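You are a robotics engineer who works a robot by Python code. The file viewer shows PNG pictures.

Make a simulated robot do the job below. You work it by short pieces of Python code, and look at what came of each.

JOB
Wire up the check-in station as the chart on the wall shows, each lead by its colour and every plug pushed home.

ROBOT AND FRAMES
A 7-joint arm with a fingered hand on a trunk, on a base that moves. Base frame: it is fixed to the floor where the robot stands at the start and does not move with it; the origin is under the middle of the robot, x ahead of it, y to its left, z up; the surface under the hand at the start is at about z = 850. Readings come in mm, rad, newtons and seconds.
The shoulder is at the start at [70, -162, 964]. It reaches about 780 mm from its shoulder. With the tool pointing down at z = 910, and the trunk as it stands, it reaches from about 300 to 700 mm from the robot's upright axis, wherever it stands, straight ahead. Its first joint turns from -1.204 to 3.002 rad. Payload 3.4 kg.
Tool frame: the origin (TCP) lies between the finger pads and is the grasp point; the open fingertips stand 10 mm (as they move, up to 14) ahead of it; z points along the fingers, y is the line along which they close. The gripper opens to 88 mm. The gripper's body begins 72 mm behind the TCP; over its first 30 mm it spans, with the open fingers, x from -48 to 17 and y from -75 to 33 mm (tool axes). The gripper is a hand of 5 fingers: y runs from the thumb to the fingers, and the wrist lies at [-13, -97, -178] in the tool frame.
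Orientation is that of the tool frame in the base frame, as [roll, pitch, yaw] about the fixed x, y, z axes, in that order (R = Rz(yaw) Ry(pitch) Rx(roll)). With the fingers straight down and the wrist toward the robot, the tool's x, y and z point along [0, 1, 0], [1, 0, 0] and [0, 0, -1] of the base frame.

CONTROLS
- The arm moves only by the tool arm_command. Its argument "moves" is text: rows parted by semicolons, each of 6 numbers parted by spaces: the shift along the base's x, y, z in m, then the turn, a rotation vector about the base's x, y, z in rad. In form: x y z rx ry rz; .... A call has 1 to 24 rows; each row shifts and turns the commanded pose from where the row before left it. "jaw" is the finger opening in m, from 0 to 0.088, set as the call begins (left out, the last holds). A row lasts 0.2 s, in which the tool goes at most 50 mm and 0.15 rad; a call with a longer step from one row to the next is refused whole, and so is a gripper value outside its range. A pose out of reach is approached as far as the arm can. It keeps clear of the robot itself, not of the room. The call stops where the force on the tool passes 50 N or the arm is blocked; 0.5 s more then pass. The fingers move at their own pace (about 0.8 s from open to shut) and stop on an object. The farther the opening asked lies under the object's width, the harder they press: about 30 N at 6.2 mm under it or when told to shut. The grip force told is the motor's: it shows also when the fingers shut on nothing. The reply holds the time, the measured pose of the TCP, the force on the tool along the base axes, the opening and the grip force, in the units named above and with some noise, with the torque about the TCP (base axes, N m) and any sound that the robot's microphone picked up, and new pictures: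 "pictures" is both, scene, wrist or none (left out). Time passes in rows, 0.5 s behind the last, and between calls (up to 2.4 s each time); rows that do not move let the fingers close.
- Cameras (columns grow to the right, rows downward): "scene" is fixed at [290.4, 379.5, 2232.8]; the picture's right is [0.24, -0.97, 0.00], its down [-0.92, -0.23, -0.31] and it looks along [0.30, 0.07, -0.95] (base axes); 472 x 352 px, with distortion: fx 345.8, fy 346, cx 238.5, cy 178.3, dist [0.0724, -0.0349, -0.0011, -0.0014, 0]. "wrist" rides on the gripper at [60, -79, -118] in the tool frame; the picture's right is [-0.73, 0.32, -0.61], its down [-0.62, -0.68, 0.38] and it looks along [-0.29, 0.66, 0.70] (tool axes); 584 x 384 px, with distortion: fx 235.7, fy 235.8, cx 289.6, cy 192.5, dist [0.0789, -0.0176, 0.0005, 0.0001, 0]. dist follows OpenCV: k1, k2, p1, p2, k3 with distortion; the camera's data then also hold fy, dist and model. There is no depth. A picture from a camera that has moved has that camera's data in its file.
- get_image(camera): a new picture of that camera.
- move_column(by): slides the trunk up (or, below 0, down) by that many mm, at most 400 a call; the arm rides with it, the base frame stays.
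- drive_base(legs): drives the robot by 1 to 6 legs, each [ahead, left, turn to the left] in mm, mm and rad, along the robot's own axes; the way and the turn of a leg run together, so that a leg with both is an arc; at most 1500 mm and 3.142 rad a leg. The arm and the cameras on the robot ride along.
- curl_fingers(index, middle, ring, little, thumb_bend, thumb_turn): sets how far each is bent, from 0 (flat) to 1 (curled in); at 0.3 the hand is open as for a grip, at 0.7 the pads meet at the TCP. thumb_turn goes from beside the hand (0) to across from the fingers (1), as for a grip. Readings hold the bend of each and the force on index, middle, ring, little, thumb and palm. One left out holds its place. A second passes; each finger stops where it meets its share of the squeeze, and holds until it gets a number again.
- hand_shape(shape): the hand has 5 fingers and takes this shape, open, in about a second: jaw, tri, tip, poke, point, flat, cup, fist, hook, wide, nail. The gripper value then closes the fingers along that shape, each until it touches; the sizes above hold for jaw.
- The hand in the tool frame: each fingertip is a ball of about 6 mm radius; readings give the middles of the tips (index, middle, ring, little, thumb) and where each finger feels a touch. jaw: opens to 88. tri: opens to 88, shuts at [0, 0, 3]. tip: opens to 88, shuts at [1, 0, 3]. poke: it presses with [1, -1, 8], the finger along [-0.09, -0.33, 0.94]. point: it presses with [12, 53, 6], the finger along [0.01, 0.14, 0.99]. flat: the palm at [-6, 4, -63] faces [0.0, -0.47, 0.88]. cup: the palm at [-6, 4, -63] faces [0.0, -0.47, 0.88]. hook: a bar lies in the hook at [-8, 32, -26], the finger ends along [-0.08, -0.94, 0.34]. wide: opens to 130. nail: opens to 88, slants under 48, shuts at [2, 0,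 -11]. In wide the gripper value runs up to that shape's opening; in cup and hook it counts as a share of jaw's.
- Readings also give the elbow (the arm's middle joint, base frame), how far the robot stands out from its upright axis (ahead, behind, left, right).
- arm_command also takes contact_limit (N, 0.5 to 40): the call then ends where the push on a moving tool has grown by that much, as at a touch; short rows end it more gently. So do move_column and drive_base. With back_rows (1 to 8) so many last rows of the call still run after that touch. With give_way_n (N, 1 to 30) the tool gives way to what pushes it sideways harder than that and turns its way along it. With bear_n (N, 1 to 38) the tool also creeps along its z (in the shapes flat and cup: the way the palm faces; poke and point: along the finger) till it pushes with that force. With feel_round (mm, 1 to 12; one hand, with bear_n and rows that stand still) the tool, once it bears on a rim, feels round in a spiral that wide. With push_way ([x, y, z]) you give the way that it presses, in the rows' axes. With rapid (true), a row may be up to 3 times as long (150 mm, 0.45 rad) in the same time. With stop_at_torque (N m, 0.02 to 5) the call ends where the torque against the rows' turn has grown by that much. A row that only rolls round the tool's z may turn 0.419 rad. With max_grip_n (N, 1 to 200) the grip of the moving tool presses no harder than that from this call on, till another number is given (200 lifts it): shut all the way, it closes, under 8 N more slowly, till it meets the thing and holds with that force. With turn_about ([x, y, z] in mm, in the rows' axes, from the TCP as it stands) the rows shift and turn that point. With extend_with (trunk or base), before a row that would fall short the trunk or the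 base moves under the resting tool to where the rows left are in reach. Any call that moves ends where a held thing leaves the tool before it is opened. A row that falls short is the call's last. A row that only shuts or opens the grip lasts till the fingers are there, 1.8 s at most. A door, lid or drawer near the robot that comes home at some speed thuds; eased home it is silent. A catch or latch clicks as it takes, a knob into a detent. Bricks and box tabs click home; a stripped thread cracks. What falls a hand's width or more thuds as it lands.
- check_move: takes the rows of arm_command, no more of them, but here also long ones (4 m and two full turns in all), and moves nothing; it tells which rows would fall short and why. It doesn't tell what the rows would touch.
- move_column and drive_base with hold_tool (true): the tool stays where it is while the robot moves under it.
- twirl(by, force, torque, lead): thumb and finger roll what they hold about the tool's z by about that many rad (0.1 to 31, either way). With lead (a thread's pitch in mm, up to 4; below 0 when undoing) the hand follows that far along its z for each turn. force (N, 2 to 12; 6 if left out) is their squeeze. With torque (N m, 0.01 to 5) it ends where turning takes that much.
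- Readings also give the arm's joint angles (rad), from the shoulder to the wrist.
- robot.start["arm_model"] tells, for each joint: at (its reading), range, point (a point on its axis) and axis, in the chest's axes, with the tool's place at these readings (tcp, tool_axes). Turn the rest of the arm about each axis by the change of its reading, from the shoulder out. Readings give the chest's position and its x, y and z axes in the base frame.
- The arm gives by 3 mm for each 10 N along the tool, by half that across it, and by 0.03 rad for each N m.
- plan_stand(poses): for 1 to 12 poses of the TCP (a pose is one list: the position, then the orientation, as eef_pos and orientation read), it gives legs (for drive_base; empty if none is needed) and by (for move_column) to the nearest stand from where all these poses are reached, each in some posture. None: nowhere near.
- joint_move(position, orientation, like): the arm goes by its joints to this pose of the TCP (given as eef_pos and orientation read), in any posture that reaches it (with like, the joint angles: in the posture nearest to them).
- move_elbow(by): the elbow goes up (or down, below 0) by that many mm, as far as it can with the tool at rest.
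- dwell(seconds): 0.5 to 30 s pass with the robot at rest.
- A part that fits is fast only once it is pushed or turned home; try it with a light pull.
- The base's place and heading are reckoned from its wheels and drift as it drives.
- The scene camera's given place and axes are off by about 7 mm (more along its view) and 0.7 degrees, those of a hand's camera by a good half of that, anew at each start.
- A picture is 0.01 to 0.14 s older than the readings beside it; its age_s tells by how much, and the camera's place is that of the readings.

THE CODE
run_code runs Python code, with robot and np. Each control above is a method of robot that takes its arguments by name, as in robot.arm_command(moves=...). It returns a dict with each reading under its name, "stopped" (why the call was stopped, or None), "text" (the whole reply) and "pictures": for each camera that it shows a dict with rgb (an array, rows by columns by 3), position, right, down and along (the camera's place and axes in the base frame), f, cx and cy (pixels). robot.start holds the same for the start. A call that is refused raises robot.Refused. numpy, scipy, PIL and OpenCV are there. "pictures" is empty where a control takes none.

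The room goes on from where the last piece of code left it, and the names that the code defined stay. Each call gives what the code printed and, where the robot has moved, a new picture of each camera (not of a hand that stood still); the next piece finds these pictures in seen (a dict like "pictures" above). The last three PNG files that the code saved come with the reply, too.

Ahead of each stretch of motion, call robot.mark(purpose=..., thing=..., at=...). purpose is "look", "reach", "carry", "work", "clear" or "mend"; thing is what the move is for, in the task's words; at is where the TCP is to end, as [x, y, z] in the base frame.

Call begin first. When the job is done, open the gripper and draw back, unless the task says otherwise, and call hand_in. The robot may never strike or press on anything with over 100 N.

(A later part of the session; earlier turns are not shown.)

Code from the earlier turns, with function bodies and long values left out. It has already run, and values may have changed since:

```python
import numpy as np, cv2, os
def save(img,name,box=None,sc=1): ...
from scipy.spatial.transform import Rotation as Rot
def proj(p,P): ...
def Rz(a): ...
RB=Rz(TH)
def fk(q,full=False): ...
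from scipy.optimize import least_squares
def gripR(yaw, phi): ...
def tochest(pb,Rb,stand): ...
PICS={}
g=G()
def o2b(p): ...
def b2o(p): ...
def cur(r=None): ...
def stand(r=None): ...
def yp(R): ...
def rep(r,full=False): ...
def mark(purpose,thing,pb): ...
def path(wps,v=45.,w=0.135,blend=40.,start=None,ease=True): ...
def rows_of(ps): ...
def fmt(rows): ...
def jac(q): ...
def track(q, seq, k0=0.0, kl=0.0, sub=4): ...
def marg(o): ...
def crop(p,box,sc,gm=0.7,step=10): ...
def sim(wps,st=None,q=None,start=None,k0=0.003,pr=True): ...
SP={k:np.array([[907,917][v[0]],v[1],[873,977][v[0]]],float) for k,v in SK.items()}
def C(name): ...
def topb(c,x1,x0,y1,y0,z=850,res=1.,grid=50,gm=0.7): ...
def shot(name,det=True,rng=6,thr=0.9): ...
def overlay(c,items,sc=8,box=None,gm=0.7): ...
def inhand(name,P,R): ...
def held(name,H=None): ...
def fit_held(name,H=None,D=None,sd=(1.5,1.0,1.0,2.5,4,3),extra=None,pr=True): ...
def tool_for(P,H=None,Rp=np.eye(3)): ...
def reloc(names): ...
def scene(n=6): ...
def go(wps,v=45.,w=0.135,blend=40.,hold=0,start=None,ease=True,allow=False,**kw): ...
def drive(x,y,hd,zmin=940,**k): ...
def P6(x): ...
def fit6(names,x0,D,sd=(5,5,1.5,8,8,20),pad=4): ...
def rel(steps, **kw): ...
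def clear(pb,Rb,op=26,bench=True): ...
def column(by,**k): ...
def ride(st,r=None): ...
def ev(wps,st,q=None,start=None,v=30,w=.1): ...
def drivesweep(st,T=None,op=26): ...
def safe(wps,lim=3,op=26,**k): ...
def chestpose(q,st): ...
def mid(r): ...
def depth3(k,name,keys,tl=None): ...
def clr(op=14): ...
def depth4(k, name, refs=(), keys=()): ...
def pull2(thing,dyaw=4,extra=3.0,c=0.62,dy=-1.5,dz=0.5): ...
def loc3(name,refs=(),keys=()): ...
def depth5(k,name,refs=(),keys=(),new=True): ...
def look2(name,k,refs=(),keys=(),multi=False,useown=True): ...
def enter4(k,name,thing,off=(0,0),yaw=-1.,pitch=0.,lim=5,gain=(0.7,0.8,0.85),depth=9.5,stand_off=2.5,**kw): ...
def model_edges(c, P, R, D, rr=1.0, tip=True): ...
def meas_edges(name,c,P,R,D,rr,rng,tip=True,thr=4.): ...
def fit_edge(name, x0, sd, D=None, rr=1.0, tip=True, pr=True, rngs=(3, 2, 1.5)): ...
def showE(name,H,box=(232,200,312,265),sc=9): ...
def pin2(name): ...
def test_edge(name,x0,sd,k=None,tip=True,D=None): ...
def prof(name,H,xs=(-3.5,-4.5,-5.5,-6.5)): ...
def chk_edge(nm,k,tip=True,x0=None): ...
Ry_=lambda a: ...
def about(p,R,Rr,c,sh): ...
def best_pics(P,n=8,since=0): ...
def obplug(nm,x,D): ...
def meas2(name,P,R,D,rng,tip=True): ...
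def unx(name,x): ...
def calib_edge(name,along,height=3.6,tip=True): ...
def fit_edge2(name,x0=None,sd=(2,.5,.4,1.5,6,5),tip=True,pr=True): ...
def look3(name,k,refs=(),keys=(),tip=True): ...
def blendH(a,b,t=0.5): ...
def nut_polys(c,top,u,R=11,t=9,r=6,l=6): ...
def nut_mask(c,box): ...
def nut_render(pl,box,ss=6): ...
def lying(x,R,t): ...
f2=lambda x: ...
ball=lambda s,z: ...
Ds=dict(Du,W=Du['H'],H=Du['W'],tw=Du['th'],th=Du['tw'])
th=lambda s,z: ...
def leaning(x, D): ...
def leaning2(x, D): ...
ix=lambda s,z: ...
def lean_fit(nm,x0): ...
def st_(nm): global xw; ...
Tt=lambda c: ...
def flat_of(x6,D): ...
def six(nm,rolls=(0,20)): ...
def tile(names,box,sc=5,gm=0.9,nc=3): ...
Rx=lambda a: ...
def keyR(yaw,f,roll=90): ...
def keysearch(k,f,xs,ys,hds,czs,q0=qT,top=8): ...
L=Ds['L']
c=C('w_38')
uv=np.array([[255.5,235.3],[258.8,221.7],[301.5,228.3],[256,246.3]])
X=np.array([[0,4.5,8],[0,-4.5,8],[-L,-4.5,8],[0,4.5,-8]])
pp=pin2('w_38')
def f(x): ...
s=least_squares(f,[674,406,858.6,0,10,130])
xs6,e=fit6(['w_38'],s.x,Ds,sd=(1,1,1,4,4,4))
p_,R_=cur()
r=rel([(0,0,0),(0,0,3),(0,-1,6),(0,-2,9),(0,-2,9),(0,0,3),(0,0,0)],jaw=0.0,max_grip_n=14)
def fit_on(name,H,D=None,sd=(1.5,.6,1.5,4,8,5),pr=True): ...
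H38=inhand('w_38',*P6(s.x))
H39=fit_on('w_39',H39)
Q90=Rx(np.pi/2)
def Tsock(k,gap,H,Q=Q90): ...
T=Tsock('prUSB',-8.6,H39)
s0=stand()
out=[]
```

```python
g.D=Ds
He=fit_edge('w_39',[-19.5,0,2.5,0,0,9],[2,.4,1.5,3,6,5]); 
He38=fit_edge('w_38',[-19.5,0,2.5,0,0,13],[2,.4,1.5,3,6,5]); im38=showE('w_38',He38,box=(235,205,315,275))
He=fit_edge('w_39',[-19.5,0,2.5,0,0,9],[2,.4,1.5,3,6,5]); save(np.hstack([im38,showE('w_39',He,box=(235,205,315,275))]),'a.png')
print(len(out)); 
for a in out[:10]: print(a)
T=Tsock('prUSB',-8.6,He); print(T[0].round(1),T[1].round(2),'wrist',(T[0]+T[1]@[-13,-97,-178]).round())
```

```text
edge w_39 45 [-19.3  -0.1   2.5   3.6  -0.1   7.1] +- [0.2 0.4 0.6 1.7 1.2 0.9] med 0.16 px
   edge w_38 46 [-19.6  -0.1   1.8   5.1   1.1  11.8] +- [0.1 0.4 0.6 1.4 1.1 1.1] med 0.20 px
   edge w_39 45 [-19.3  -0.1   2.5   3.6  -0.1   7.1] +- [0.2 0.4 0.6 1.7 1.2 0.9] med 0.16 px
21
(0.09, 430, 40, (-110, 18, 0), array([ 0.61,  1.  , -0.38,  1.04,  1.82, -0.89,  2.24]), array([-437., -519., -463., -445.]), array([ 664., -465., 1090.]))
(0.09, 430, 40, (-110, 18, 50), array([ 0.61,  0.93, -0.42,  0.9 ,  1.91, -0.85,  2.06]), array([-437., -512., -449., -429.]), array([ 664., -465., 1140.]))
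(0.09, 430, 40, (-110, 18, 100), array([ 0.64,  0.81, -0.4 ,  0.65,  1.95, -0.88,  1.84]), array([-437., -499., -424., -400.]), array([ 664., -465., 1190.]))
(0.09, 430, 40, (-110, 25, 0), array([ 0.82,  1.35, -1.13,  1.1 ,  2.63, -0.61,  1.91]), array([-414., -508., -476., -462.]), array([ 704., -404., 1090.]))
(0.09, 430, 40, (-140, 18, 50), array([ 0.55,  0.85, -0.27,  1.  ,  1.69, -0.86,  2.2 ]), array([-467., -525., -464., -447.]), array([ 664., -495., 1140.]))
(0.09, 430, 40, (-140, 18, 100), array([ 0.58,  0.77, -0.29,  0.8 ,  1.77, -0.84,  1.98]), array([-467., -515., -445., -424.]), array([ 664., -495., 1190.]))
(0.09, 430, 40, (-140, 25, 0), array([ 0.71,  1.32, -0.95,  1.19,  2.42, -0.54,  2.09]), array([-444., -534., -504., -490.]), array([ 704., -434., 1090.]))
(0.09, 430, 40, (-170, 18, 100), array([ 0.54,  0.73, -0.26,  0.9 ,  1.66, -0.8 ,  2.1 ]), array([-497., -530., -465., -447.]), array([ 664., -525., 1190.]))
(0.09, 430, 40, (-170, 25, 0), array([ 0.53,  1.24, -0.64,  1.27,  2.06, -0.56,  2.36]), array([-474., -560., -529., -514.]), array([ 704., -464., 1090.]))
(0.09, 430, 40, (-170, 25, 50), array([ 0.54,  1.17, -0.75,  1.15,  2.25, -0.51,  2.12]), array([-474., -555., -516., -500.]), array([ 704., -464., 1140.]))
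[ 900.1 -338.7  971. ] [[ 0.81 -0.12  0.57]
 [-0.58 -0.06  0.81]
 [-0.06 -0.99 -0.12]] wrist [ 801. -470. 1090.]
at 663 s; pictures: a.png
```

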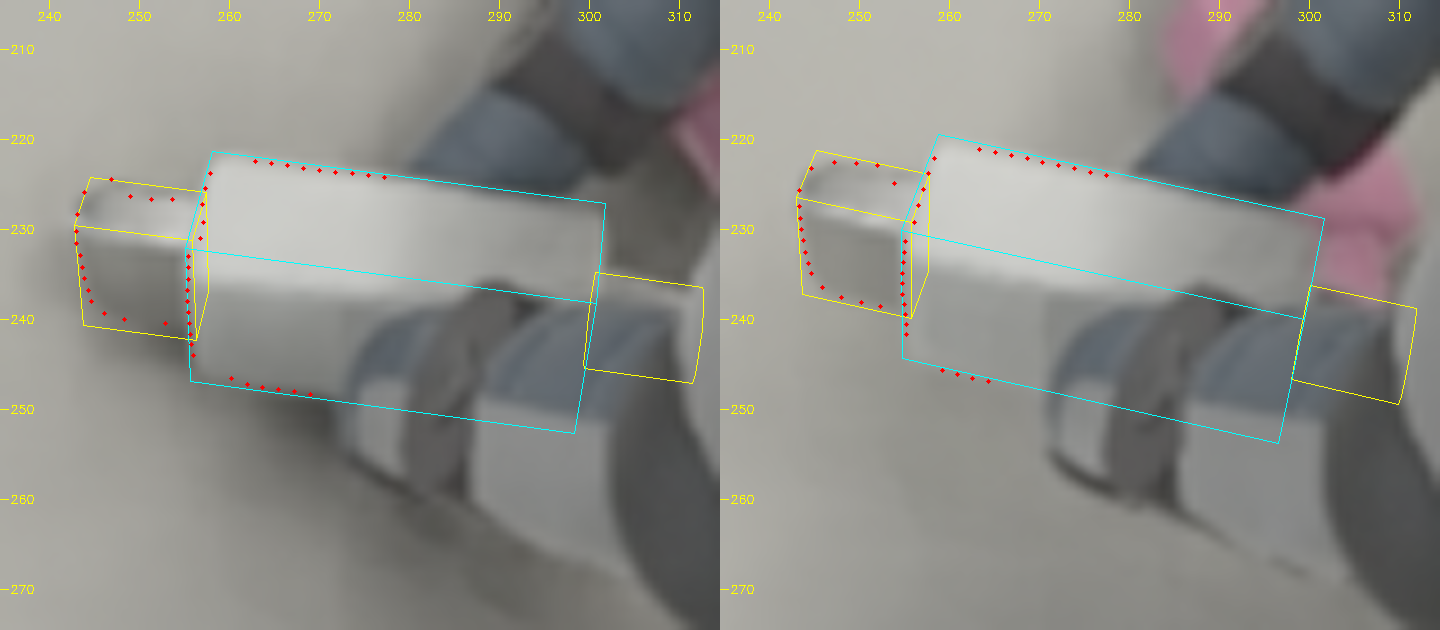

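```python
He=fit_edge('w_39',[-19.5,0,2.,0,0,7],[2,.3,1.5,.3,6,5]); g.H=g.H0=He
T=Tsock('prUSB',-8.6,He); Rk=keyR(0,35)
def simhold(q,Tp,sa,sb,n=8):
    seq=[tochest(Tp[0],Tp[1],tuple(np.array(sa)+(np.array(sb)-sa)*t)) for t in np.linspace(0,1,n+1)[1:]]
    tr,e=track(q,seq,0.003,kl=0.1,sub=3); return tr[-1],e,marg(tr)
out=[]
for aA in (60,80,100):
  A=(np.array([735,385,1040.]),gripR(aA,30)); oA=ev([(np.array([695,380,950.]),gripR(115,30)),A],s0,start=cur())
  print(aA,[(round(a[0],1),round(a[1],2)) for a in oA],oA[-1][3].round(2))
  for hd in (12,18,24):
   for dz in (0,50,100):
    for y1 in (620,560):
     for y in (-110,-140):
      sb=(183,y1,hd,s0[3]+dz); q,e,m=simhold(oA[-1][3],A,np.array(s0,float),np.array(sb,float))
      if e>3: continue
      B=(np.array([800,y1-y-310.,1070]),Rk)
      if B[0][1]>440: continue
      o=ev([B],sb,q=q,start=A)
      if o[-1][0]>3: continue
      st=(183,y,hd,sb[3]); S=chestpose(o[-1][3],st); o2=ev([(T[0]+[-45,0,25],T[1]),(T[0]+[-20,0,0],T[1]),T],st,q=o[-1][3],start=S)
      if len(o2)==3 and max(a[0] for a in o2)<3:
        el=np.array([fk(q_,True)[2][3] for q_ in [o[-1][3]]+[a[3] for a in o2]])@Rz(np.radians(hd)).T+[183,y,st[3]]
        out.append((round(float(min(m,o[-1][1],min(a[1] for a in o2),min(a[2] for a in o2)-0.5)),2),aA,y1,(y,hd,dz),o2[-1][3].round(2),el[:,1].round(),round(m,2),round(o[-1][1],2)))
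out.sort(key=lambda a:-a[0]); print(len(out))
for a in [a for a in out if a[5].min()>-475][:14]: print(a)
```

```text
edge w_39 41 [-19.2  -0.1   2.3   0.1  -0.7   8.1] +- [0.1 0.3 0.5 0.3 1.1 0.8] med 0.19 px
60 [(np.float64(0.0), np.float64(0.56)), (0.0, np.float64(0.23))] [ 0.4   2.33 -1.18  2.15  0.27 -0.25  2.75]
80 [(np.float64(0.0), np.float64(0.56)), (np.float64(0.0), np.float64(0.3))] [ 0.52  2.27 -1.26  1.96 -0.    0.13  2.69]
100 [(np.float64(0.0), np.float64(0.56)), (np.float64(0.0), np.float64(0.41))] [ 0.66  2.15 -1.28  1.73 -0.17  0.53  2.56]
0
at 663 s; pictures: none, as the robot has not moved
```

```python
def ikq(T,st,q0,n=40):
    pc,Rc=tochest(T[0],T[1],st); tr,e=track(q0,[(pc,Rc)]*n,0.003,kl=0.1,sub=3); return tr[-1]
A=(np.array([745,395,1080.]),gripR(75,30)); oA=ev([(np.array([695,380,950.]),gripR(115,30)),A],s0,start=cur()); qA=oA[-1][3]; print(qA.round(2),oA[-1][:2])
for hd,y,dz in ((18,-110,0),(18,-110,50),(20,-130,30),(15,-130,30),(22,-110,30)):
    sm=(183,420,hd,s0[3]+dz); S=chestpose(qA,sm)
    B=(np.array([800,420-y-320.,1060]),Rk); qB=ikq(B,sm,np.array([0.6,0.95,-0.4,1.1,1.8,-0.85,2.1]),6)
    print((hd,y,dz),'start',S[0].round(),yp(S[1]),'qB',qB.round(2))
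    wp=[chestpose(qA+(qB-qA)*t,sm) for t in np.linspace(0,1,6)[1:]]
    print('   ',[w[0].round().tolist() for w in wp])
    lin=[(S[0]+(B[0]-S[0])*t,w[1]) for t,w in zip(np.linspace(0,1,6)[1:],wp)]
    for nm,W in (('joint',wp),('lin',lin),('direct',[B])):
        o=ev(W,sm,q=qA,start=S); st=(183,y,hd,sm[3]); S2=chestpose(o[-1][3],st); o2=ev([(T[0]+[-45,0,25],T[1]),(T[0]+[-20,0,0],T[1]),T],st,q=o[-1][3],start=S2)
        el=np.array([fk(q_,True)[2][3] for q_ in [o[-1][3]]+[a[3] for a in o2]])@Rz(np.radians(hd)).T+[183,y,st[3]]
        print('   ',nm,'err %.1f marg %.2f'%(max(a[0] for a in o),min(a[1] for a in o)),o[-1][3].round(2),'final err %.1f'%max(a[0] for a in o2),o2[-1][3].round(2),el[:,1].round())
```

```text
[ 0.38  2.38 -1.12  1.99  0.07  0.11  2.81] (0.001238522593109464, np.float64(0.18740452564419163))
(18, -110, 0) start [ 648.   33. 1080.] (np.float64(57.2), np.float64(30.0), np.float64(-0.0)) qB [ 0.29  1.42 -0.24  1.56  2.06 -0.91  2.31]
    [[730.0, 50.0, 1094.0], [782.0, 63.0, 1090.0], [808.0, 91.0, 1068.0], [812.0, 144.0, 1048.0], [800.0, 210.0, 1060.0]]
    joint err 0.0 marg 0.16 [-0.54  1.71  0.29  1.56  2.53 -0.68  2.03] final err 57.8 [-1.15  1.96  0.72  1.05  2.86 -0.88  1.73] [-517. -465.]
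    lin err 0.0 marg 0.13 [ 0.85  1.51 -0.93  1.56  2.23 -0.8   2.22] final err 0.0 [ 1.15  0.91 -0.96  0.45  2.07 -1.27  1.84] [-521. -471. -438. -399.]
    direct err 226.8 marg 0.00 [-0.9   2.57 -0.74  1.57  1.44  1.23  3.  ] final err 354.1 [-1.15  2.57 -0.66  1.09  1.44  1.29  3.  ] [-353. -342.]
(18, -110, 50) start [ 648.   33. 1130.] (np.float64(57.2), np.float64(30.0), np.float64(-0.0)) qB [ 0.2   1.35 -0.23  1.52  2.04 -0.85  2.22]
    [[730.0, 52.0, 1134.0], [782.0, 68.0, 1120.0], [807.0, 96.0, 1089.0], [811.0, 148.0, 1059.0], [800.0, 210.0, 1060.0]]
    joint err 108.5 marg 0.00 [-0.78  2.48 -0.57  1.61  1.46  0.62  3.  ] final err 364.2 [-1.15  2.55 -0.56  1.05  1.43  1.19  3.  ] [-377. -344.]
    lin err 0.0 marg 0.14 [ 0.78  1.48 -1.    1.52  2.32 -0.7   2.07] final err 12.1 [ 1.1   0.84 -1.01  0.33  2.17 -1.25  1.71] [-517. -461. -416. -383.]
    direct err 224.6 marg 0.00 [-1.02  2.57 -0.65  1.51  1.48  1.2   3.  ] final err 354.1 [-1.15  2.54 -0.54  1.08  1.44  1.18  3.  ] [-346. -346.]
(20, -130, 30) start [ 662.   50. 1110.] (np.float64(59.2), np.float64(30.0), np.float64(-0.0)) qB [ 0.09  1.46 -0.19  1.6   2.12 -0.76  2.27]
    [[738.0, 78.0, 1115.0], [787.0, 101.0, 1104.0], [810.0, 131.0, 1078.0], [812.0, 177.0, 1055.0], [800.0, 230.0, 1060.0]]
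    joint err 103.3 marg 0.00 [-0.71  2.49 -0.59  1.68  1.46  0.61  3.  ] final err 350.6 [-1.15  2.56 -0.6   1.12  1.44  1.21  3.  ] [-386. -349.]
    lin err 0.0 marg 0.16 [ 0.67  1.53 -0.86  1.6   2.27 -0.67  2.18] final err 0.0 [ 1.02  0.94 -0.87  0.54  2.06 -1.2   1.86] [-535. -486. -451. -418.]
    direct err 218.1 marg 0.00 [-0.93  2.57 -0.68  1.6   1.48  1.17  3.  ] final err 341.0 [-1.15  2.56 -0.59  1.15  1.46  1.21  3.  ] [-357. -349.]
(15, -130, 30) start [ 628.    9. 1110.] (np.float64(54.2), np.float64(30.0), np.float64(-0.0)) qB [ 0.46  1.25 -0.37  1.57  1.87 -0.93  2.39]
    [[710.0, 25.0, 1114.0], [765.0, 42.0, 1104.0], [797.0, 78.0, 1077.0], [808.0, 144.0, 1053.0], [800.0, 230.0, 1060.0]]
    joint err 0.0 marg 0.15 [-1.    1.81  0.64  1.57  2.64 -0.54  1.94] final err 122.0 [-1.15  2.04  0.79  1.11  2.86 -0.77  1.69] [-531. -486.]
    lin err 0.0 marg 0.04 [ 0.96  1.39 -1.08  1.57  2.13 -0.73  2.27] final err 0.1 [ 1.17  0.78 -1.07  0.36  2.14 -1.22  1.78] [-538. -486. -448. -401.]
    direct err 212.5 marg 0.00 [-0.95  2.57 -0.56  1.59  1.45  1.09  3.  ] final err 337.8 [-1.15  2.57 -0.51  1.13  1.41  1.15  3.  ] [-386. -379.]
(22, -110, 30) start [ 674.   66. 1110.] (np.float64(61.2), np.float64(30.0), np.float64(-0.0)) qB [ 0.1   1.67 -0.45  1.56  2.62 -0.63  1.89]
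    [[738.0, 76.0, 1115.0], [777.0, 82.0, 1099.0], [794.0, 106.0, 1068.0], [798.0, 154.0, 1046.0], [800.0, 210.0, 1060.0]]
    joint err 124.3 marg 0.00 [-0.78  2.54 -0.78  1.64  1.44  0.8   3.  ] final err 353.0 [-1.15  2.49 -0.66  1.08  1.44  1.27  3.  ] [-342. -336.]
    lin err 0.0 marg 0.15 [ 0.55  1.63 -0.83  1.56  2.49 -0.67  1.98] final err 0.1 [ 1.04  0.94 -0.82  0.38  2.04 -1.28  1.75] [-513. -465. -429. -386.]
    direct err 231.6 marg 0.00 [-0.97  2.56 -0.78  1.54  1.49  1.28  3.  ] final err 344.0 [-1.15  2.48 -0.63  1.1   1.45  1.25  3.  ] [-325. -338.]
at 663 s; pictures: none, as the robot has not moved
```

```python
qK=np.array([0.61,0.93,-0.42,0.9,1.91,-0.85,2.06])
def elb(q,st): return fk(q,True)[2][3]@Rz(np.radians(st[2])).T+[st[0],st[1],st[3]]
for aA in (75,60):
  A=(np.array([745,395,1070.]),gripR(aA,30)); oA=ev([(np.array([695,380,950.]),gripR(115,30)),A],s0,start=cur()); qA=oA[-1][3]
  for st in ((183,-110,18,1190),(183,-110,18,1240),(183,-120,14,1220),(183,-100,20,1210),(183,-130,16,1240)):
    sm=(183,420,st[2],st[3]); q,e,m=simhold(qA,A,np.array(s0,float),np.array(sm,float))
    qT_=ikq(T,st,qK,6); s=''
    for B in ((835,-300,1030),(835,-250,1030),(820,-250,1050)):
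        qB=ikq((np.array(B,float),Rk),st,qT_,6); o2=ev([(T[0]+[-40,0,15],T[1]),(T[0]+[-20,0,0],T[1]),T],st,q=qB,start=(np.array(B,float),Rk))
        s+=' | %d %s'%(elb(qB,st)[1],[int(elb(a[3],st)[1]) for a in o2])
    print(aA,st,'hold %.1f %.2f'%(e,m),q.round(2),'qT',qT_.round(2),s,o2[-1][3].round(2))
```

```text
75 (183, -110, 18, 1190) hold 6.8 0.00 [-0.54  2.57  0.16  2.12  0.67 -0.44  2.77] qT [ 1.09  0.87 -0.65  0.45  1.8  -1.33  1.86]  | -492 [-457, -430, -395] | -481 [-457, -430, -395] | -492 [-457, -430, -395] [ 1.1   0.88 -0.68  0.45  1.83 -1.33  1.86]
75 (183, -110, 18, 1240) hold 0.0 0.10 [-0.73  2.47  0.27  2.13  0.54 -0.59  2.78] qT [ 1.02  0.81 -0.56  0.35  1.76 -1.31  1.75]  | -481 [-441, -408, -379] | -471 [-441, -408, -379] | -484 [-441, -408, -379] [ 1.04  0.81 -0.59  0.33  1.78 -1.31  1.73]
75 (183, -120, 14, 1220) hold 4.3 0.00 [-0.71  2.57  0.31  2.08  0.62 -0.52  2.76] qT [ 1.3   0.61 -0.67  0.03  1.71 -1.35  1.58]  | -126 [-137] | -126 [-150] | -126 [-149] [ 2.97 -0.36  0.08  0.03  2.46 -1.41 -3.  ]
75 (183, -100, 20, 1210) hold 0.0 0.06 [-0.57  2.5   0.15  2.15  0.6  -0.51  2.78] qT [ 1.21  0.81 -0.62  0.08  1.74 -1.39  1.62]  | -93 [-103] | -93 [-107] | -93 [-107] [ 2.97 -0.4  -0.01  0.03  2.34 -1.41 -3.  ]
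75 (183, -130, 16, 1240) hold 0.0 0.06 [-0.76  2.51  0.31  2.1   0.55 -0.58  2.78] qT [ 1.11  0.71 -0.63  0.24  1.76 -1.28  1.71]  | -497 [-460, -430, -365] | -484 [-461, -430, -365] | -498 [-461, -430, -365] [ 1.2   0.66 -0.67  0.05  1.77 -1.31  1.61]
60 (183, -110, 18, 1190) hold 0.0 0.00 [-0.6   2.56  0.33  2.16  0.91 -0.77  2.76] qT [ 1.09  0.87 -0.65  0.45  1.8  -1.33  1.86]  | -492 [-457, -430, -395] | -481 [-457, -430, -395] | -492 [-457, -430, -395] [ 1.1   0.88 -0.68  0.45  1.83 -1.33  1.86]
60 (183, -110, 18, 1240) hold 0.0 0.09 [-0.8   2.47  0.43  2.16  0.74 -0.89  2.83] qT [ 1.02  0.81 -0.56  0.35  1.76 -1.31  1.75]  | -481 [-441, -408, -379] | -471 [-441, -408, -379] | -484 [-441, -408, -379] [ 1.04  0.81 -0.59  0.33  1.78 -1.31  1.73]
60 (183, -120, 14, 1220) hold 1.3 0.00 [-0.78  2.57  0.48  2.12  0.83 -0.84  2.78] qT [ 1.3   0.61 -0.67  0.03  1.71 -1.35  1.58]  | -126 [-137] | -126 [-150] | -126 [-149] [ 2.97 -0.36  0.08  0.03  2.46 -1.41 -3.  ]
60 (183, -100, 20, 1210) hold 0.0 0.08 [-0.65  2.49  0.32  2.19  0.82 -0.83  2.8 ] qT [ 1.21  0.81 -0.62  0.08  1.74 -1.39  1.62]  | -93 [-103] | -93 [-107] | -93 [-107] [ 2.97 -0.4  -0.01  0.03  2.34 -1.41 -3.  ]
60 (183, -130, 16, 1240) hold 0.0 0.05 [-0.83  2.51  0.46  2.14  0.75 -0.88  2.82] qT [ 1.11  0.71 -0.63  0.24  1.76 -1.28  1.71]  | -497 [-460, -430, -365] | -484 [-461, -430, -365] | -498 [-461, -430, -365] [ 1.2   0.66 -0.67  0.05  1.77 -1.31  1.61]
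at 663 s; pictures: none, as the robot has not moved
```

```python
def manifold(T,st,q0,step=0.08,n=40):
    pc,Rc=tochest(T[0],T[1],st); sols=[]
    def conv(q):
        for it in range(12):
            p,R,J=jac(q); e=np.r_[(pc-p)/1000,Rot.from_matrix(Rc@R.T).as_rotvec()]
            if np.abs(e).max()<1e-4: return q,J
            dq=J.T@np.linalg.solve(J@J.T+1e-6*np.eye(6),e); q=q+dq*min(1,0.4/np.abs(dq).max())
        return None,None
    q1,J=conv(np.array(q0,float))
    if q1 is None: return []
    for sg in (1,-1):
        q=q1.copy(); Jq=J; prev=None
        for i in range(n):
            nv=np.linalg.svd(Jq)[2][-1]; nv=nv*np.sign(nv@prev) if prev is not None else nv*sg*np.sign(nv[2]); prev=nv
            q,Jq=conv(q+step*nv)
            if q is None: break
            sols.append(q.copy())
    return sols
out=[]
Pre=(T[0]+[-22,0,0],T[1])
for y in (-110,-150,-190,-230,-260):
  for hd in (15,25,35,45,55):
    for cz in (1150,1200,1250,1300):
      st=(185,y,hd,cz)
      best=None
      for q in manifold(T,st,[0.8,1.1,-0.8,1.0,2.0,-0.8,2.0],step=0.15,n=16):
        if marg(q)<0.15 or q[3]<0.6: continue
        tr,e=track(q,[tochest(Pre[0],Pre[1],st)],0.0,kl=0.0,sub=5); e1=min(elb(q,st)[1],elb(tr[-1],st)[1])
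        sc_=min(marg(q),marg(tr),(e1+490)/100,q[3]-0.4)
        if best is None or sc_>best[0]: best=(round(float(sc_),2),st,q.round(2),elb(q,st).round(),round(e1))
      if best: out.append(best)
out.sort(key=lambda a:-a[0])
for a in out[:12]: print(a)
```

```text
(0.33, (185, -150, 45, 1250), array([-0.3 ,  1.29,  0.14,  0.73,  2.43, -1.07,  1.74]), array([ 561., -423., 1164.]), -448)
(0.3, (185, -150, 55, 1200), array([ 1.96,  1.92, -2.2 ,  0.8 ,  2.55, -1.11,  1.75]), array([ 559., -416., 1152.]), -436)
(0.3, (185, -190, 45, 1300), array([-0.05,  1.07,  0.27,  0.73,  1.95, -1.1 ,  1.83]), array([ 556., -434., 1157.]), -460)
(0.28, (185, -150, 35, 1250), array([ 0.34,  1.16, -0.21,  0.74,  2.05, -1.13,  1.88]), array([ 552., -433., 1139.]), -461)
(0.28, (185, -150, 55, 1150), array([ 1.71,  1.94, -1.9 ,  0.89,  2.52, -1.14,  1.86]), array([ 551., -426., 1129.]), -444)
(0.27, (185, -110, 25, 1150), array([ 1.38,  1.23, -1.6 ,  0.72,  2.54, -1.14,  1.87]), array([ 550., -428., 1126.]), -454)
(0.26, (185, -150, 25, 1250), array([ 0.76,  0.99, -0.56,  0.66,  1.95, -1.15,  1.89]), array([ 551., -433., 1136.]), -464)
(0.26, (185, -190, 35, 1300), array([ 0.36,  0.94,  0.06,  0.72,  1.68, -1.16,  1.89]), array([ 552., -436., 1141.]), -460)
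(0.26, (185, -190, 55, 1300), array([-0.54,  1.15,  0.37,  0.66,  2.46, -1.03,  1.64]), array([ 570., -420., 1187.]), -447)
(0.24, (185, -150, 45, 1150), array([ 2.25,  1.81, -2.23,  0.97,  2.24, -1.15,  2.02]), array([ 544., -451., 1105.]), -466)
(0.23, (185, -110, 35, 1150), array([ 1.27,  1.48, -1.56,  0.78,  2.63, -1.14,  1.81]), array([ 553., -421., 1134.]), -443)
(0.22, (185, -110, 35, 1200), array([ 0.49,  1.32, -0.53,  0.66,  2.32, -1.2 ,  1.81]), array([ 556., -408., 1134.]), -435)
at 663 s; pictures: none, as the robot has not moved
```

```python
stF=(185,-155,40,1250); s1=(s0[0],s0[1],s0[2],1250)
sol=[q for q in manifold(T,stF,[0.1,1.2,-0.1,0.75,2.2,-1.1,1.8],step=0.12,n=14) if marg(q)>0.15]
for q in sorted(sol,key=lambda q:q[0]): print(q.round(2),elb(q,stF).round())
def jpath(qa,qb,st,n=16):
    o=[]
    for t in np.linspace(0,1,n+1):
        q=qa+(qb-qa)*t; p,R=chestpose(q,st); cl=min((v[0],k_) for k_,v in clear(p,R,9).items()); rear=p+R@(g.H[0]+g.H[1]@[-37,0,0])
        o.append((p,cl,np.linalg.norm(rear-[868,-23,875]),R@g.H[1][:,0]))
    return o
```

```text
[ 0.04  1.22  0.01  0.78  2.15 -1.1   1.86] [ 553. -435. 1145.]
[ 0.04  1.19  0.09  0.78  2.07 -1.13  1.88] [ 552. -433. 1139.]
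[ 0.05  1.27 -0.14  0.78  2.31 -1.05  1.81] [ 556. -438. 1157.]
[ 0.05  1.16  0.16  0.78  1.98 -1.16  1.89] [ 551. -430. 1133.]
[ 0.06  1.3  -0.22  0.78  2.39 -1.03  1.79] [ 557. -439. 1163.]
[ 0.06  1.13  0.23  0.78  1.9  -1.2   1.91] [ 550. -427. 1127.]
[ 0.08  1.1   0.29  0.78  1.81 -1.23  1.92] [ 550. -423. 1121.]
[ 0.08  1.32 -0.31  0.78  2.46 -1.01  1.77] [ 559. -439. 1168.]
[ 0.12  1.34 -0.39  0.78  2.53 -1.    1.74] [ 560. -439. 1172.]
[ 0.15  1.36 -0.48  0.78  2.59 -0.99  1.72] [ 562. -439. 1177.]
[ 0.2   1.37 -0.57  0.78  2.65 -0.98  1.7 ] [ 564. -439. 1180.]
[ 0.25  1.39 -0.66  0.78  2.7  -0.97  1.68] [ 565. -438. 1184.]
at 663 s; pictures: none, as the robot has not moved
```

```python
Rk=T[1]
for st in ((185,-150,28,1250),(185,-165,32,1260),(185,-160,36,1260),(185,-155,40,1250)):
  for B in ((825,-270,1030),(825,-310,1030)):
    B=(np.array(B,float),Rk); sol=[q for q in manifold(B,st,[0.3,1.3,-0.1,1.2,2.0,-0.9,2.0],step=0.2,n=12) if marg(q)>0.25]
    best=[]
    for q in sol:
        o2=ev([(T[0]+[-40,0,15],T[1]),(T[0]+[-20,0,0],T[1]),T],st,q=q,start=B,v=12)
        if len(o2)==3 and max(a[0] for a in o2)<2:
            els=[int(elb(q,st)[1])]+[int(elb(a[3],st)[1]) for a in o2]; best.append((round(float(min(min(a[1] for a in o2),(min(els)+500)/100)),2),q.round(2),els,o2[-1][3].round(2)))
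    best.sort(key=lambda a:-a[0]); print(st,B[0],best[0] if best else None)
```

```text
(185, -150, 28, 1250) [ 825. -270. 1030.] (0.17, array([ 0.05,  1.05,  0.19,  1.56,  1.59, -1.13,  2.53]), [-481, -467, -446, -423], array([ 0.6 ,  0.97, -0.16,  0.7 ,  1.7 , -1.24,  1.93]))
(185, -150, 28, 1250) [ 825. -310. 1030.] (-0.03, array([-0.08,  1.16,  0.22,  1.47,  1.79, -1.06,  2.39]), [-503, -472, -449, -425], array([ 0.61,  0.98, -0.21,  0.7 ,  1.74, -1.23,  1.92]))
(185, -165, 32, 1260) [ 825. -270. 1030.] (0.1, array([-0.12,  1.05,  0.32,  1.59,  1.6 , -1.08,  2.54]), [-490, -475, -454, -434], array([ 0.43,  1.  , -0.03,  0.77,  1.72, -1.21,  1.95]))
(185, -165, 32, 1260) [ 825. -310. 1030.] (-0.01, array([-0.21,  1.07,  0.43,  1.5 ,  1.69, -1.11,  2.41]), [-501, -477, -456, -435], array([ 0.43,  1.01, -0.04,  0.77,  1.73, -1.2 ,  1.95]))
(185, -160, 36, 1260) [ 825. -270. 1030.] (0.2, array([-0.27,  0.99,  0.55,  1.59,  1.58, -1.14,  2.51]), [-475, -466, -447, -427], array([ 0.28,  1.06,  0.11,  0.76,  1.77, -1.21,  1.92]))
(185, -160, 36, 1260) [ 825. -310. 1030.] (0.02, array([-0.47,  1.09,  0.63,  1.5 ,  1.79, -1.06,  2.36]), [-498, -474, -452, -431], array([ 0.27,  1.08,  0.04,  0.76,  1.84, -1.18,  1.91]))
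(185, -155, 40, 1250) [ 825. -270. 1030.] (0.22, array([-0.51,  1.02,  0.74,  1.6 ,  1.67, -1.1 ,  2.49]), [-476, -463, -446, -426], array([ 0.06,  1.13,  0.23,  0.78,  1.9 , -1.2 ,  1.91]))
(185, -155, 40, 1250) [ 825. -310. 1030.] (0.12, array([-0.63,  1.04,  0.84,  1.5 ,  1.8 , -1.11,  2.35]), [-488, -467, -449, -428], array([ 0.05,  1.15,  0.19,  0.78,  1.95, -1.18,  1.9 ]))
at 663 s; pictures: none, as the robot has not moved
```

```python
A=(np.array([735,375,1020.]),gripR(80,30)); wps=[(np.array([692,378,950.]),gripR(112,30)),A]
safe(wps,op=9); sim(wps)
mark('carry','white lead: plug for PRINTER USB',A[0]+[0,0,60])
go(wps,v=25,w=0.1)
column(62)
print(g.r['finger forces'],g.r['fingertips'][0],g.r['fingertips'][4])
shot('w_40',rng=10,thr=.85); He=fit_edge('w_40',g.ex,[1,.3,1.,.3,6,5]); save(showE('w_40',He,box=(235,205,315,275)),'a.png')
save(topb(scene(2),1000,460,560,-520,res=1.0),'b.png')
```

```text
clearance: all over 12
   [692. 378. 950.] err 0.0 marg 0.54 [ 0.91  2.03 -1.65  1.67 -0.12  0.61  2.17] elbow [ 431.  244. 1257.] low 1223.0
   [ 735.  375. 1020.] err 0.0 marg 0.35 [ 0.58  2.22 -1.33  1.93  0.03  0.13  2.6 ] elbow [ 419.  269. 1332.] low 1257.0
t 665.8 tcp [ 736.1  374.1 1021.1] yaw/tilt/roll [80.0, 30.3, -0.2] F [-0.9  0.8  0. ] w 4.1 gf 14.2 q [ 0.57  2.23 -1.33  1.95  0.08  0.11  2.55] stop: None
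     touch: [[1.7, 4.7, 3.3], -, -, -, [0.2, -5.7, 2.4]]
     joints allow a turn about the tool's z of: [0.698, -1.571]
     stops so far: 1, the hardest at 54 N
t 667.1 tcp [ 736.2  375.3 1080.8] yaw/tilt/roll [80.1, 30.3, -0.3] F [ 0.6 -1.1 -0.7] w 4.8 gf 13.9 q [ 0.58  2.23 -1.33  1.95  0.06  0.12  2.57] stop: None
     touch: [[1.0, 4.8, 3.1], -, -, -, [0.0, -5.4, 2.3]]
     stops so far: 1, the hardest at 54 N
[13.9, 0.1, 0.0, 0.0, 13.8, 0.0] [1.0, 8.3, 4.1] [-0.7, -8.9, 1.7]
w_40 
   edge w_40 40 [-19.2  -0.2   1.6   0.3  -1.9  13. ] +- [0.1 0.3 0.5 0.4 1.1 0.8] med 0.19 px
at 668 s; pictures: scene, wrist, a.png, b.png
```

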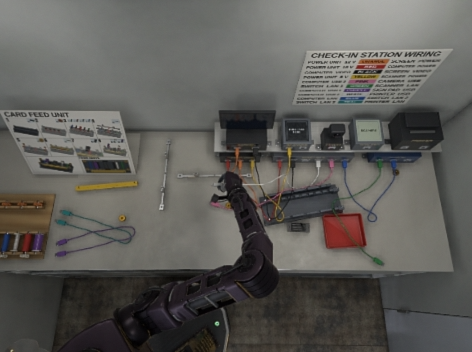

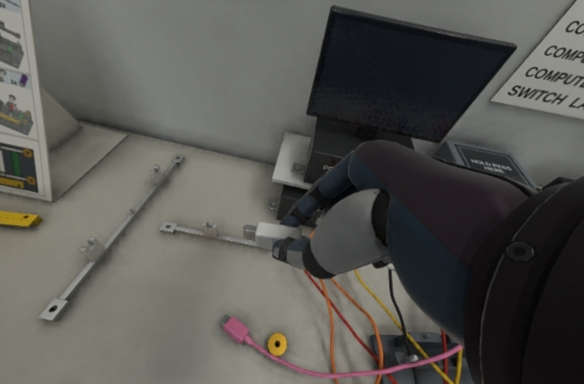

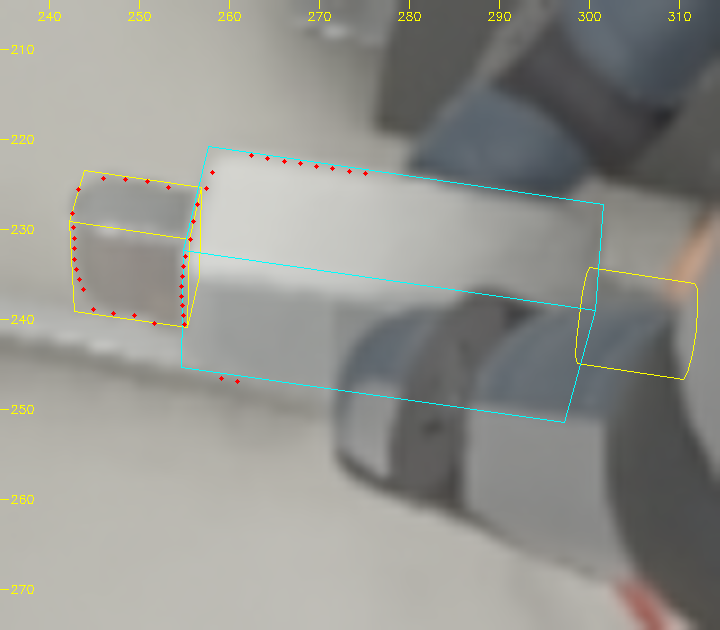

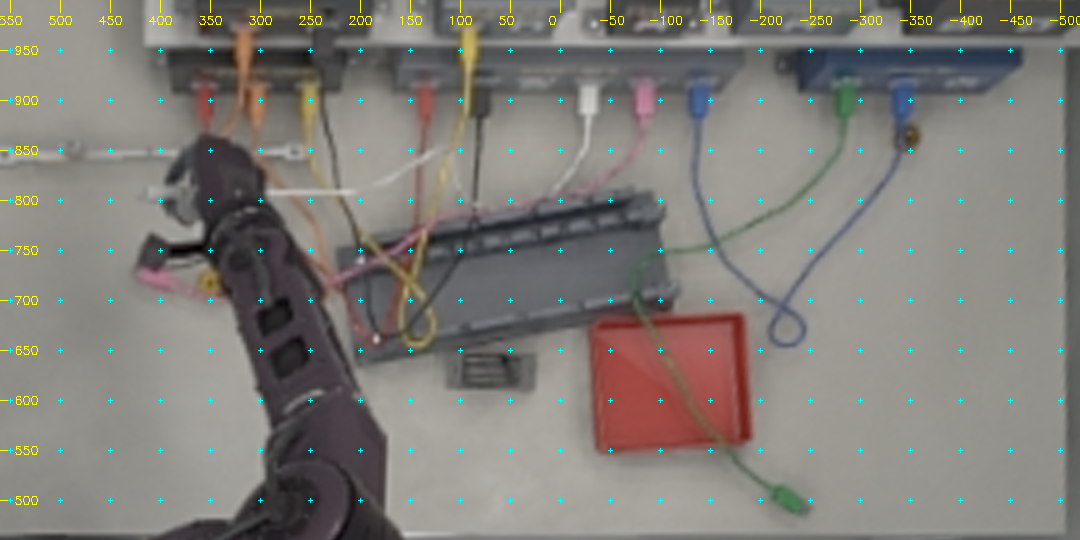

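```python
st=(185,150,38,1252); drivesweep(st,op=9)
mark('carry','white lead: plug for PRINTER USB',ride(st)[0])
drive(185,150,38)
print(g.r['finger forces'],g.r['fingertips'][0],g.r['fingertips'][4])
shot('w_41',rng=14,thr=.85); He=fit_edge('w_41',g.ex,[1,.3,1.,.3,6,5]); save(showE('w_41',He,box=(235,205,315,275)),'a.png')
save(topb(scene(2),1000,460,560,-520,res=1.0),'b.png')
```

```text
drive: clearance (152, 'f_pinRL', 16, [738.0, 202.0, 1081.0]) base x max 185 hand [[736.0, 375.0, 1081.0], [740.0, 133.0, 1081.0], [747.0, -74.0, 1081.0]]
t 671.0 tcp [ 749.2  -75.  1081.6] yaw/tilt/roll [82.3, 30.3, -0.2] F [ 0.4  1.2 -0.7] w 4.8 gf 14.4 q [ 0.57  2.24 -1.32  1.95  0.06  0.12  2.57] stop: None
     touch: [[1.4, 4.8, 2.7], -, -, -, [1.9, -6.5, 3.2]]
     stops so far: 1, the hardest at 54 N
   stand [ 189.7  147.6   38.2 1250.7]
[13.8, 0.1, 0.0, 0.1, 13.6, 0.0] [1.0, 8.3, 4.1] [1.5, -9.7, 2.4]
w_41  PU19(-3.0,14.0|0.49) PU12(-3.2,2.5|0.61) PU5(-2.8,2.5|0.56) cPOW(-1.0,2.5|0.54) cVID(-0.5,14.0|0.49) USB1(0.0,1.2|0.91) USB2(-1.5,-13.2|0.24) sPOW(-3.0,1.2|0.67) sVID(-2.0,13.0|0.56) scPOW(-1.0,1.2|0.41) scLAN(-0.5,0.5|0.97) cam(0.2,0.2|0.98)
   edge w_41 24 [-19.1  -0.1   1.9   0.2  -1.9   9.3] +- [0.1 0.3 0.8 0.3 1.2 1.7] med 0.12 px
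at 672 s; pictures: scene, wrist, a.png, b.png
```

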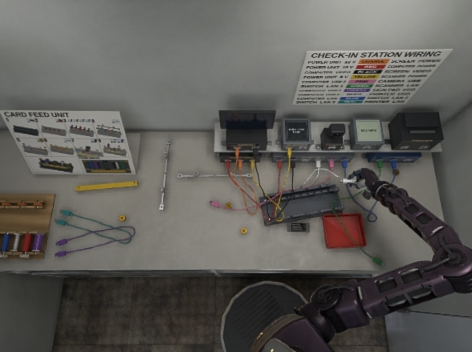

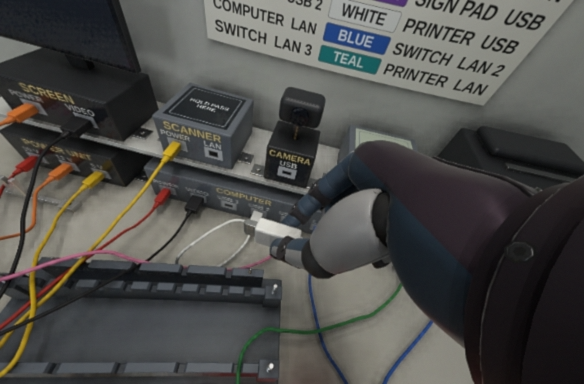

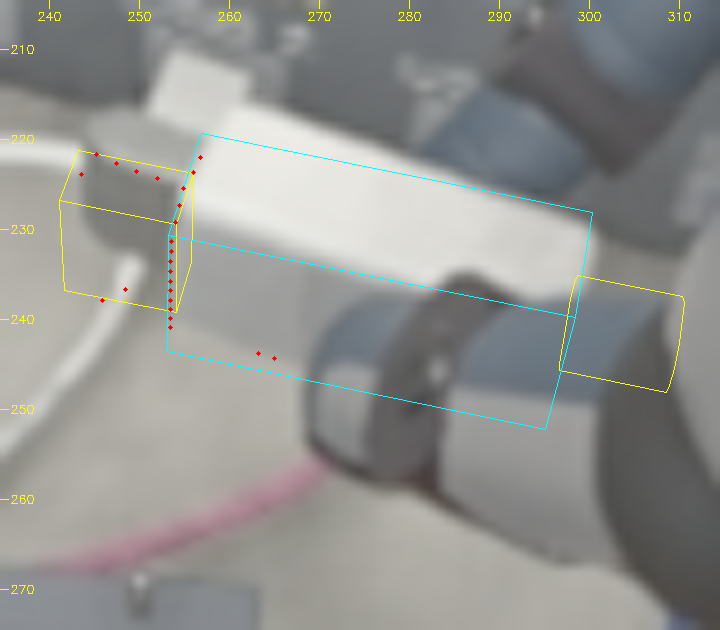

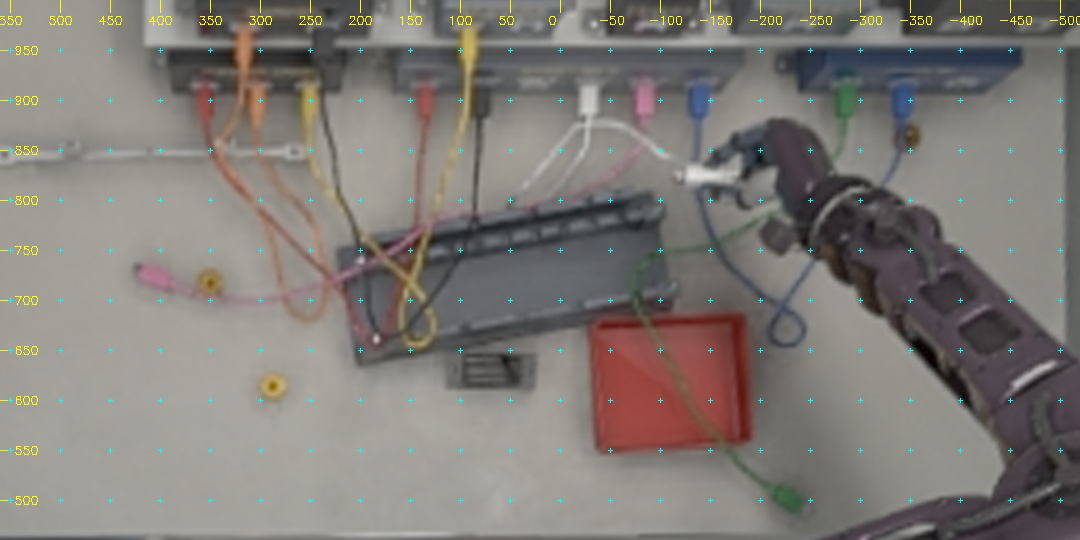

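```python
reloc(['w_41']); s1=stand(); print(s1)
He=fit_edge('w_41',[-19.2,0,2,0,-2,0],[1,.3,1.,.3,4,5]); save(showE('w_41',He,box=(235,205,315,275)),'a.png')
g.H=g.H0=unx('w_39',[-19.2,0,2,0,-1.5,4]); T=Tsock('prUSB',-8.6,g.H); Rk=T[1]
stF=(185,-158,38,s1[3]); B=(np.array([820,-255+s1[1]+158,1045.]),Rk); q0=np.array(g.r['joint angles'])
sol=[q for q in manifold(B,s1,[-0.3,1.1,0.5,1.6,1.7,-1.0,2.4],step=0.2,n=10) if marg(q)>0.2]
for q in sorted(sol,key=lambda q:q[2]):
    o=jpath(q0,q,s1); Bf=chestpose(q,stF); o2=ev([(T[0]+[-40,0,15],T[1]),(T[0]+[-20,0,0],T[1]),T],stF,q=q,start=Bf,v=12)
    P_=np.array([a[0] for a in o])
    print(q.round(2),'min clear',min((round(a[1][0]),a[1][1]) for a in o),'box',P_.min(0).round(),P_.max(0).round(),'elb',[int(elb(q,stF)[1])]+[int(elb(a[3],stF)[1]) for a in o2],o2[-1][3].round(2),round(max(a[0] for a in o2),1))
```

```text
odo 1.76 [7.4 1.5 0. ] rms 0.34
(np.float64(188.28763482364343), np.float64(145.55458662318375), np.float64(38.326618357158296), 1250.7)
   edge w_41 40 [-18.9   0.1   0.6   0.2  -5.1   2.6] +- [0.1 0.3 0.5 0.4 1.1 0.8] med 0.31 px
[-0.39  0.96  0.7   1.71  1.56 -1.13  2.54] min clear (60, 'scanner') box [ 748.  -73. 1045.] [ 872.  140. 1105.] elb [-474, -463, -447, -430] [ 0.13  1.07  0.25  0.81  1.81 -1.18  1.87] 0.0
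[-0.63  1.11  0.71  1.71  1.73 -0.91  2.52] min clear (52, 'p_scPOW') box [ 748.  -73. 1043.] [ 856.  139. 1094.] elb [-499, -475, -455, -435] [ 0.11  1.11  0.16  0.81  1.92 -1.13  1.85] 0.0
[-0.76  1.17  0.74  1.71  1.82 -0.81  2.49] min clear (49, 'p_scPOW') box [ 748.  -73. 1039.] [ 848.  140. 1092.] elb [-506, -481, -461, -439] [ 0.1   1.15  0.07  0.81  2.03 -1.09  1.83] 0.0
[-0.89  1.22  0.79  1.71  1.9  -0.73  2.46] min clear (48, 'p_scPOW') box [ 748.  -73. 1034.] [ 841.  142. 1091.] elb [-510, -485, -464, -442] [ 0.1   1.18 -0.01  0.81  2.12 -1.06  1.81] 0.0
at 672 s; pictures: a.png
```

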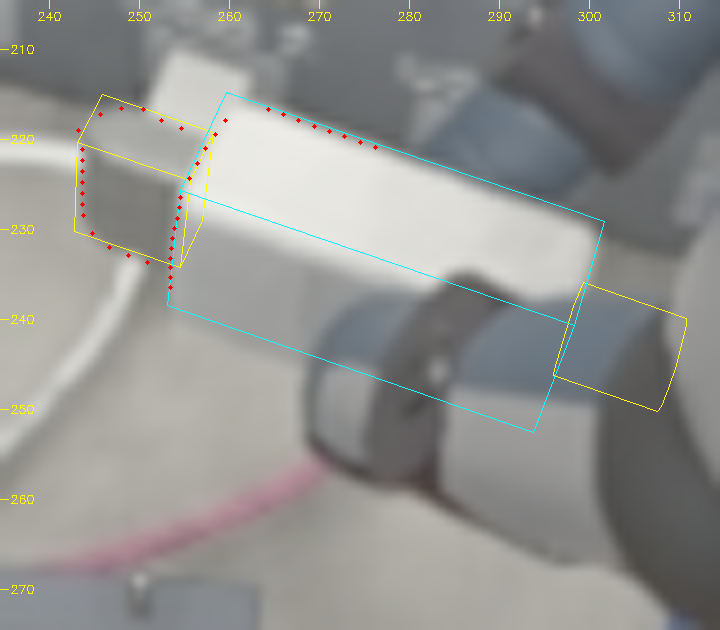

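```python
B=(np.array([810,52,1045.]),Rk); sol=[q for q in manifold(B,s1,[-0.39,0.96,0.7,1.71,1.56,-1.13,2.54],step=0.05,n=4) if marg(q)>0.2]
qB=min(sol,key=lambda q:np.abs(q-[-0.39,0.96,0.7,1.71,1.56,-1.13,2.54]).sum()); o=jpath(q0,qB,s1); print(qB.round(2),min((round(a[1][0]),a[1][1]) for a in o),elb(qB,stF).round())
def jmove(Tb,like):
    Ro=RB@Rz(-g.dth)@Tb[1]
    return rep(robot.joint_move(position=[float(a) for a in b2o(Tb[0])],orientation=[float(a) for a in Rot.from_matrix(Ro).as_euler('xyz')],like=[float(a) for a in like]))
print(np.round(b2o(cur()[0]),1),g.r['eef_pos'],Rot.from_matrix(RB@Rz(-g.dth)@cur()[1]).as_euler('xyz').round(3),g.r['orientation'])
assert np.abs(b2o(cur()[0])-g.r['eef_pos']).max()<0.5
mark('carry','white lead: plug for PRINTER USB',B[0])
r=jmove(B,qB); print(g.r['finger forces'],g.r['fingertips'][0],g.r['fingertips'][4],'elbow',o2b(g.r['elbow']).round())
shot('w_42',rng=10,thr=.85); He=fit_edge('w_42',g.ex,[1,.3,1.,.3,6,6]); save(showE('w_42',He,box=(235,205,315,275)),'a.png')
save(topb(scene(2),1000,460,560,-520,res=1.0),'b.png')
```

```text
[-0.44  0.96  0.72  1.76  1.56 -1.1   2.56] (63, 'p_scPOW') [ 461. -481. 1095.]
[ 740.5   82.  1081.6] [740.5, 82.0, 1081.6] [ 3.138 -0.528  1.654] [3.138, -0.528, 1.654]
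Traceback (most recent call last):
  File "code426", line 9, in <module>
    r=jmove(B,qB); print(g.r['finger forces'],g.r['fingertips'][0],g.r['fingertips'][4],'elbow',o2b(g.r['elbow']).round())
  File "code426", line 5, in jmove
    return rep(robot.joint_move(position=[float(a) for a in b2o(Tb[0])],orientation=[float(a) for a in Rot.from_matrix(Ro).as_euler('xyz')],like=[float(a) for a in like]))
               ~~~~~~~~~~~~~~~~^^^^^^^^^^^^^^^^^^^^^^^^^^^^^^^^^^^^^^^^^^^^^^^^^^^^^^^^^^^^^^^^^^^^^^^^^^^^^^^^^^^^^^^^^^^^^^^^^^^^^^^^^^^^^^^^^^^^^^^^^^^^^^^^^^^^^^^^^^^
Refused: it found no way there; nothing moved
at 672 s; pictures: scene, wrist
```

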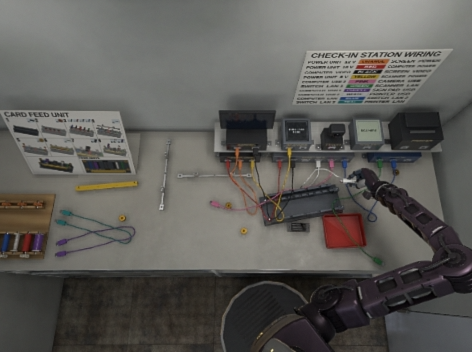

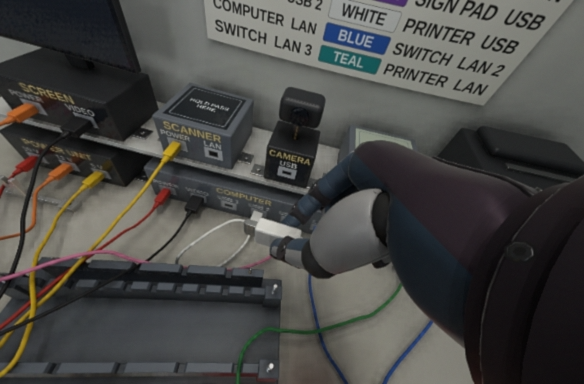

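```python
def chkt(wps,**k):
    rows=rows_of(path(wps,**k))
    if len(rows)>24: rows=rows_of(path(wps,v=100,w=0.3))
    return robot.check_move(moves=fmt(rows))['text']
S=cur()
print('direct',chkt([B]))
wp=[chestpose(q0+(qB-q0)*t,s1) for t in np.linspace(0,1,7)[1:]]
print([w[0].round().tolist() for w in wp]); print([Rot.from_matrix(w[1]@gripR(0,35).T).as_euler('xyz',degrees=True).round().tolist() for w in wp])
print('joint',chkt(wp))
lin=[(S[0]+(B[0]-S[0])*t,w[1]) for t,w in zip(np.linspace(0,1,7)[1:],wp)]
print('lin',chkt(lin))
W=[(np.array([790,-80,1070.]),gripR(10,35)),(np.array([800,-40,1060.]),keyR(0,35,45)),B]
print('yaw then roll',chkt(W)); sim(W)
```

```text
direct would fall short: row 12, 13, 14, 15, 16, 17 (row 12: joint 7 at its end (1 is at the shoulder); short by 7.0 mm and 0.122 rad; another posture of the arm reaches the last pose; with extend_with the robot looks for a place from which the rows are in reach)
fingertips at the last pose, as now bent (base frame): [[774.0, 223.0, 1038.0], [749.0, 177.0, 1050.0], [734.0, 176.0, 1054.0], [723.0, 176.0, 1055.0], [775.0, 222.0, 1056.0]]
[[814.0, 28.0, 1096.0], [846.0, 106.0, 1100.0], [859.0, 145.0, 1094.0], [858.0, 146.0, 1078.0], [843.0, 113.0, 1059.0], [810.0, 52.0, 1045.0]]
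[[-1.0, -8.0, 78.0], [8.0, -21.0, 67.0], [28.0, -28.0, 48.0], [52.0, -24.0, 27.0], [73.0, -11.0, 11.0], [90.0, 4.0, 1.0]]
joint every row is in reach
fingertips at the last pose, as now bent (base frame): [[775.0, 223.0, 1037.0], [749.0, 176.0, 1050.0], [734.0, 176.0, 1053.0], [723.0, 176.0, 1055.0], [775.0, 221.0, 1055.0]]
lin would fall short: row 14, 15, 16, 17 (row 14: joint 7 at its end (1 is at the shoulder); short by 5.0 mm and 0.087 rad; another posture of the arm reaches the last pose; with extend_with the robot looks for a place from which the rows are in reach)
fingertips at the last pose, as now bent (base frame): [[774.0, 223.0, 1037.0], [749.0, 177.0, 1050.0], [734.0, 176.0, 1053.0], [723.0, 176.0, 1055.0], [775.0, 221.0, 1056.0]]
yaw then roll every row is in reach
fingertips at the last pose, as now bent (base frame): [[774.0, 223.0, 1038.0], [749.0, 177.0, 1050.0], [733.0, 177.0, 1053.0], [723.0, 176.0, 1055.0], [775.0, 222.0, 1056.0]]
   [ 790.  -80. 1070.] err 0.0 marg 0.01 [ 0.51  1.88 -0.91  2.13  0.76 -1.4   2.89] elbow [ 513. -187. 1323.] low 1323.0
   [ 800.  -40. 1060.] err 0.0 marg 0.01 [ 0.81  1.94 -1.16  1.94  1.33 -0.83  2.88] elbow [ 483. -205. 1320.] low 1320.0
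   [ 810.   52. 1045.] err 0.0 marg 0.12 [ 1.21  1.8  -1.67  1.76  2.44 -0.41  2.13] elbow [ 501. -204. 1263.] low 1263.0
at 672 s; pictures: scene, wrist
```

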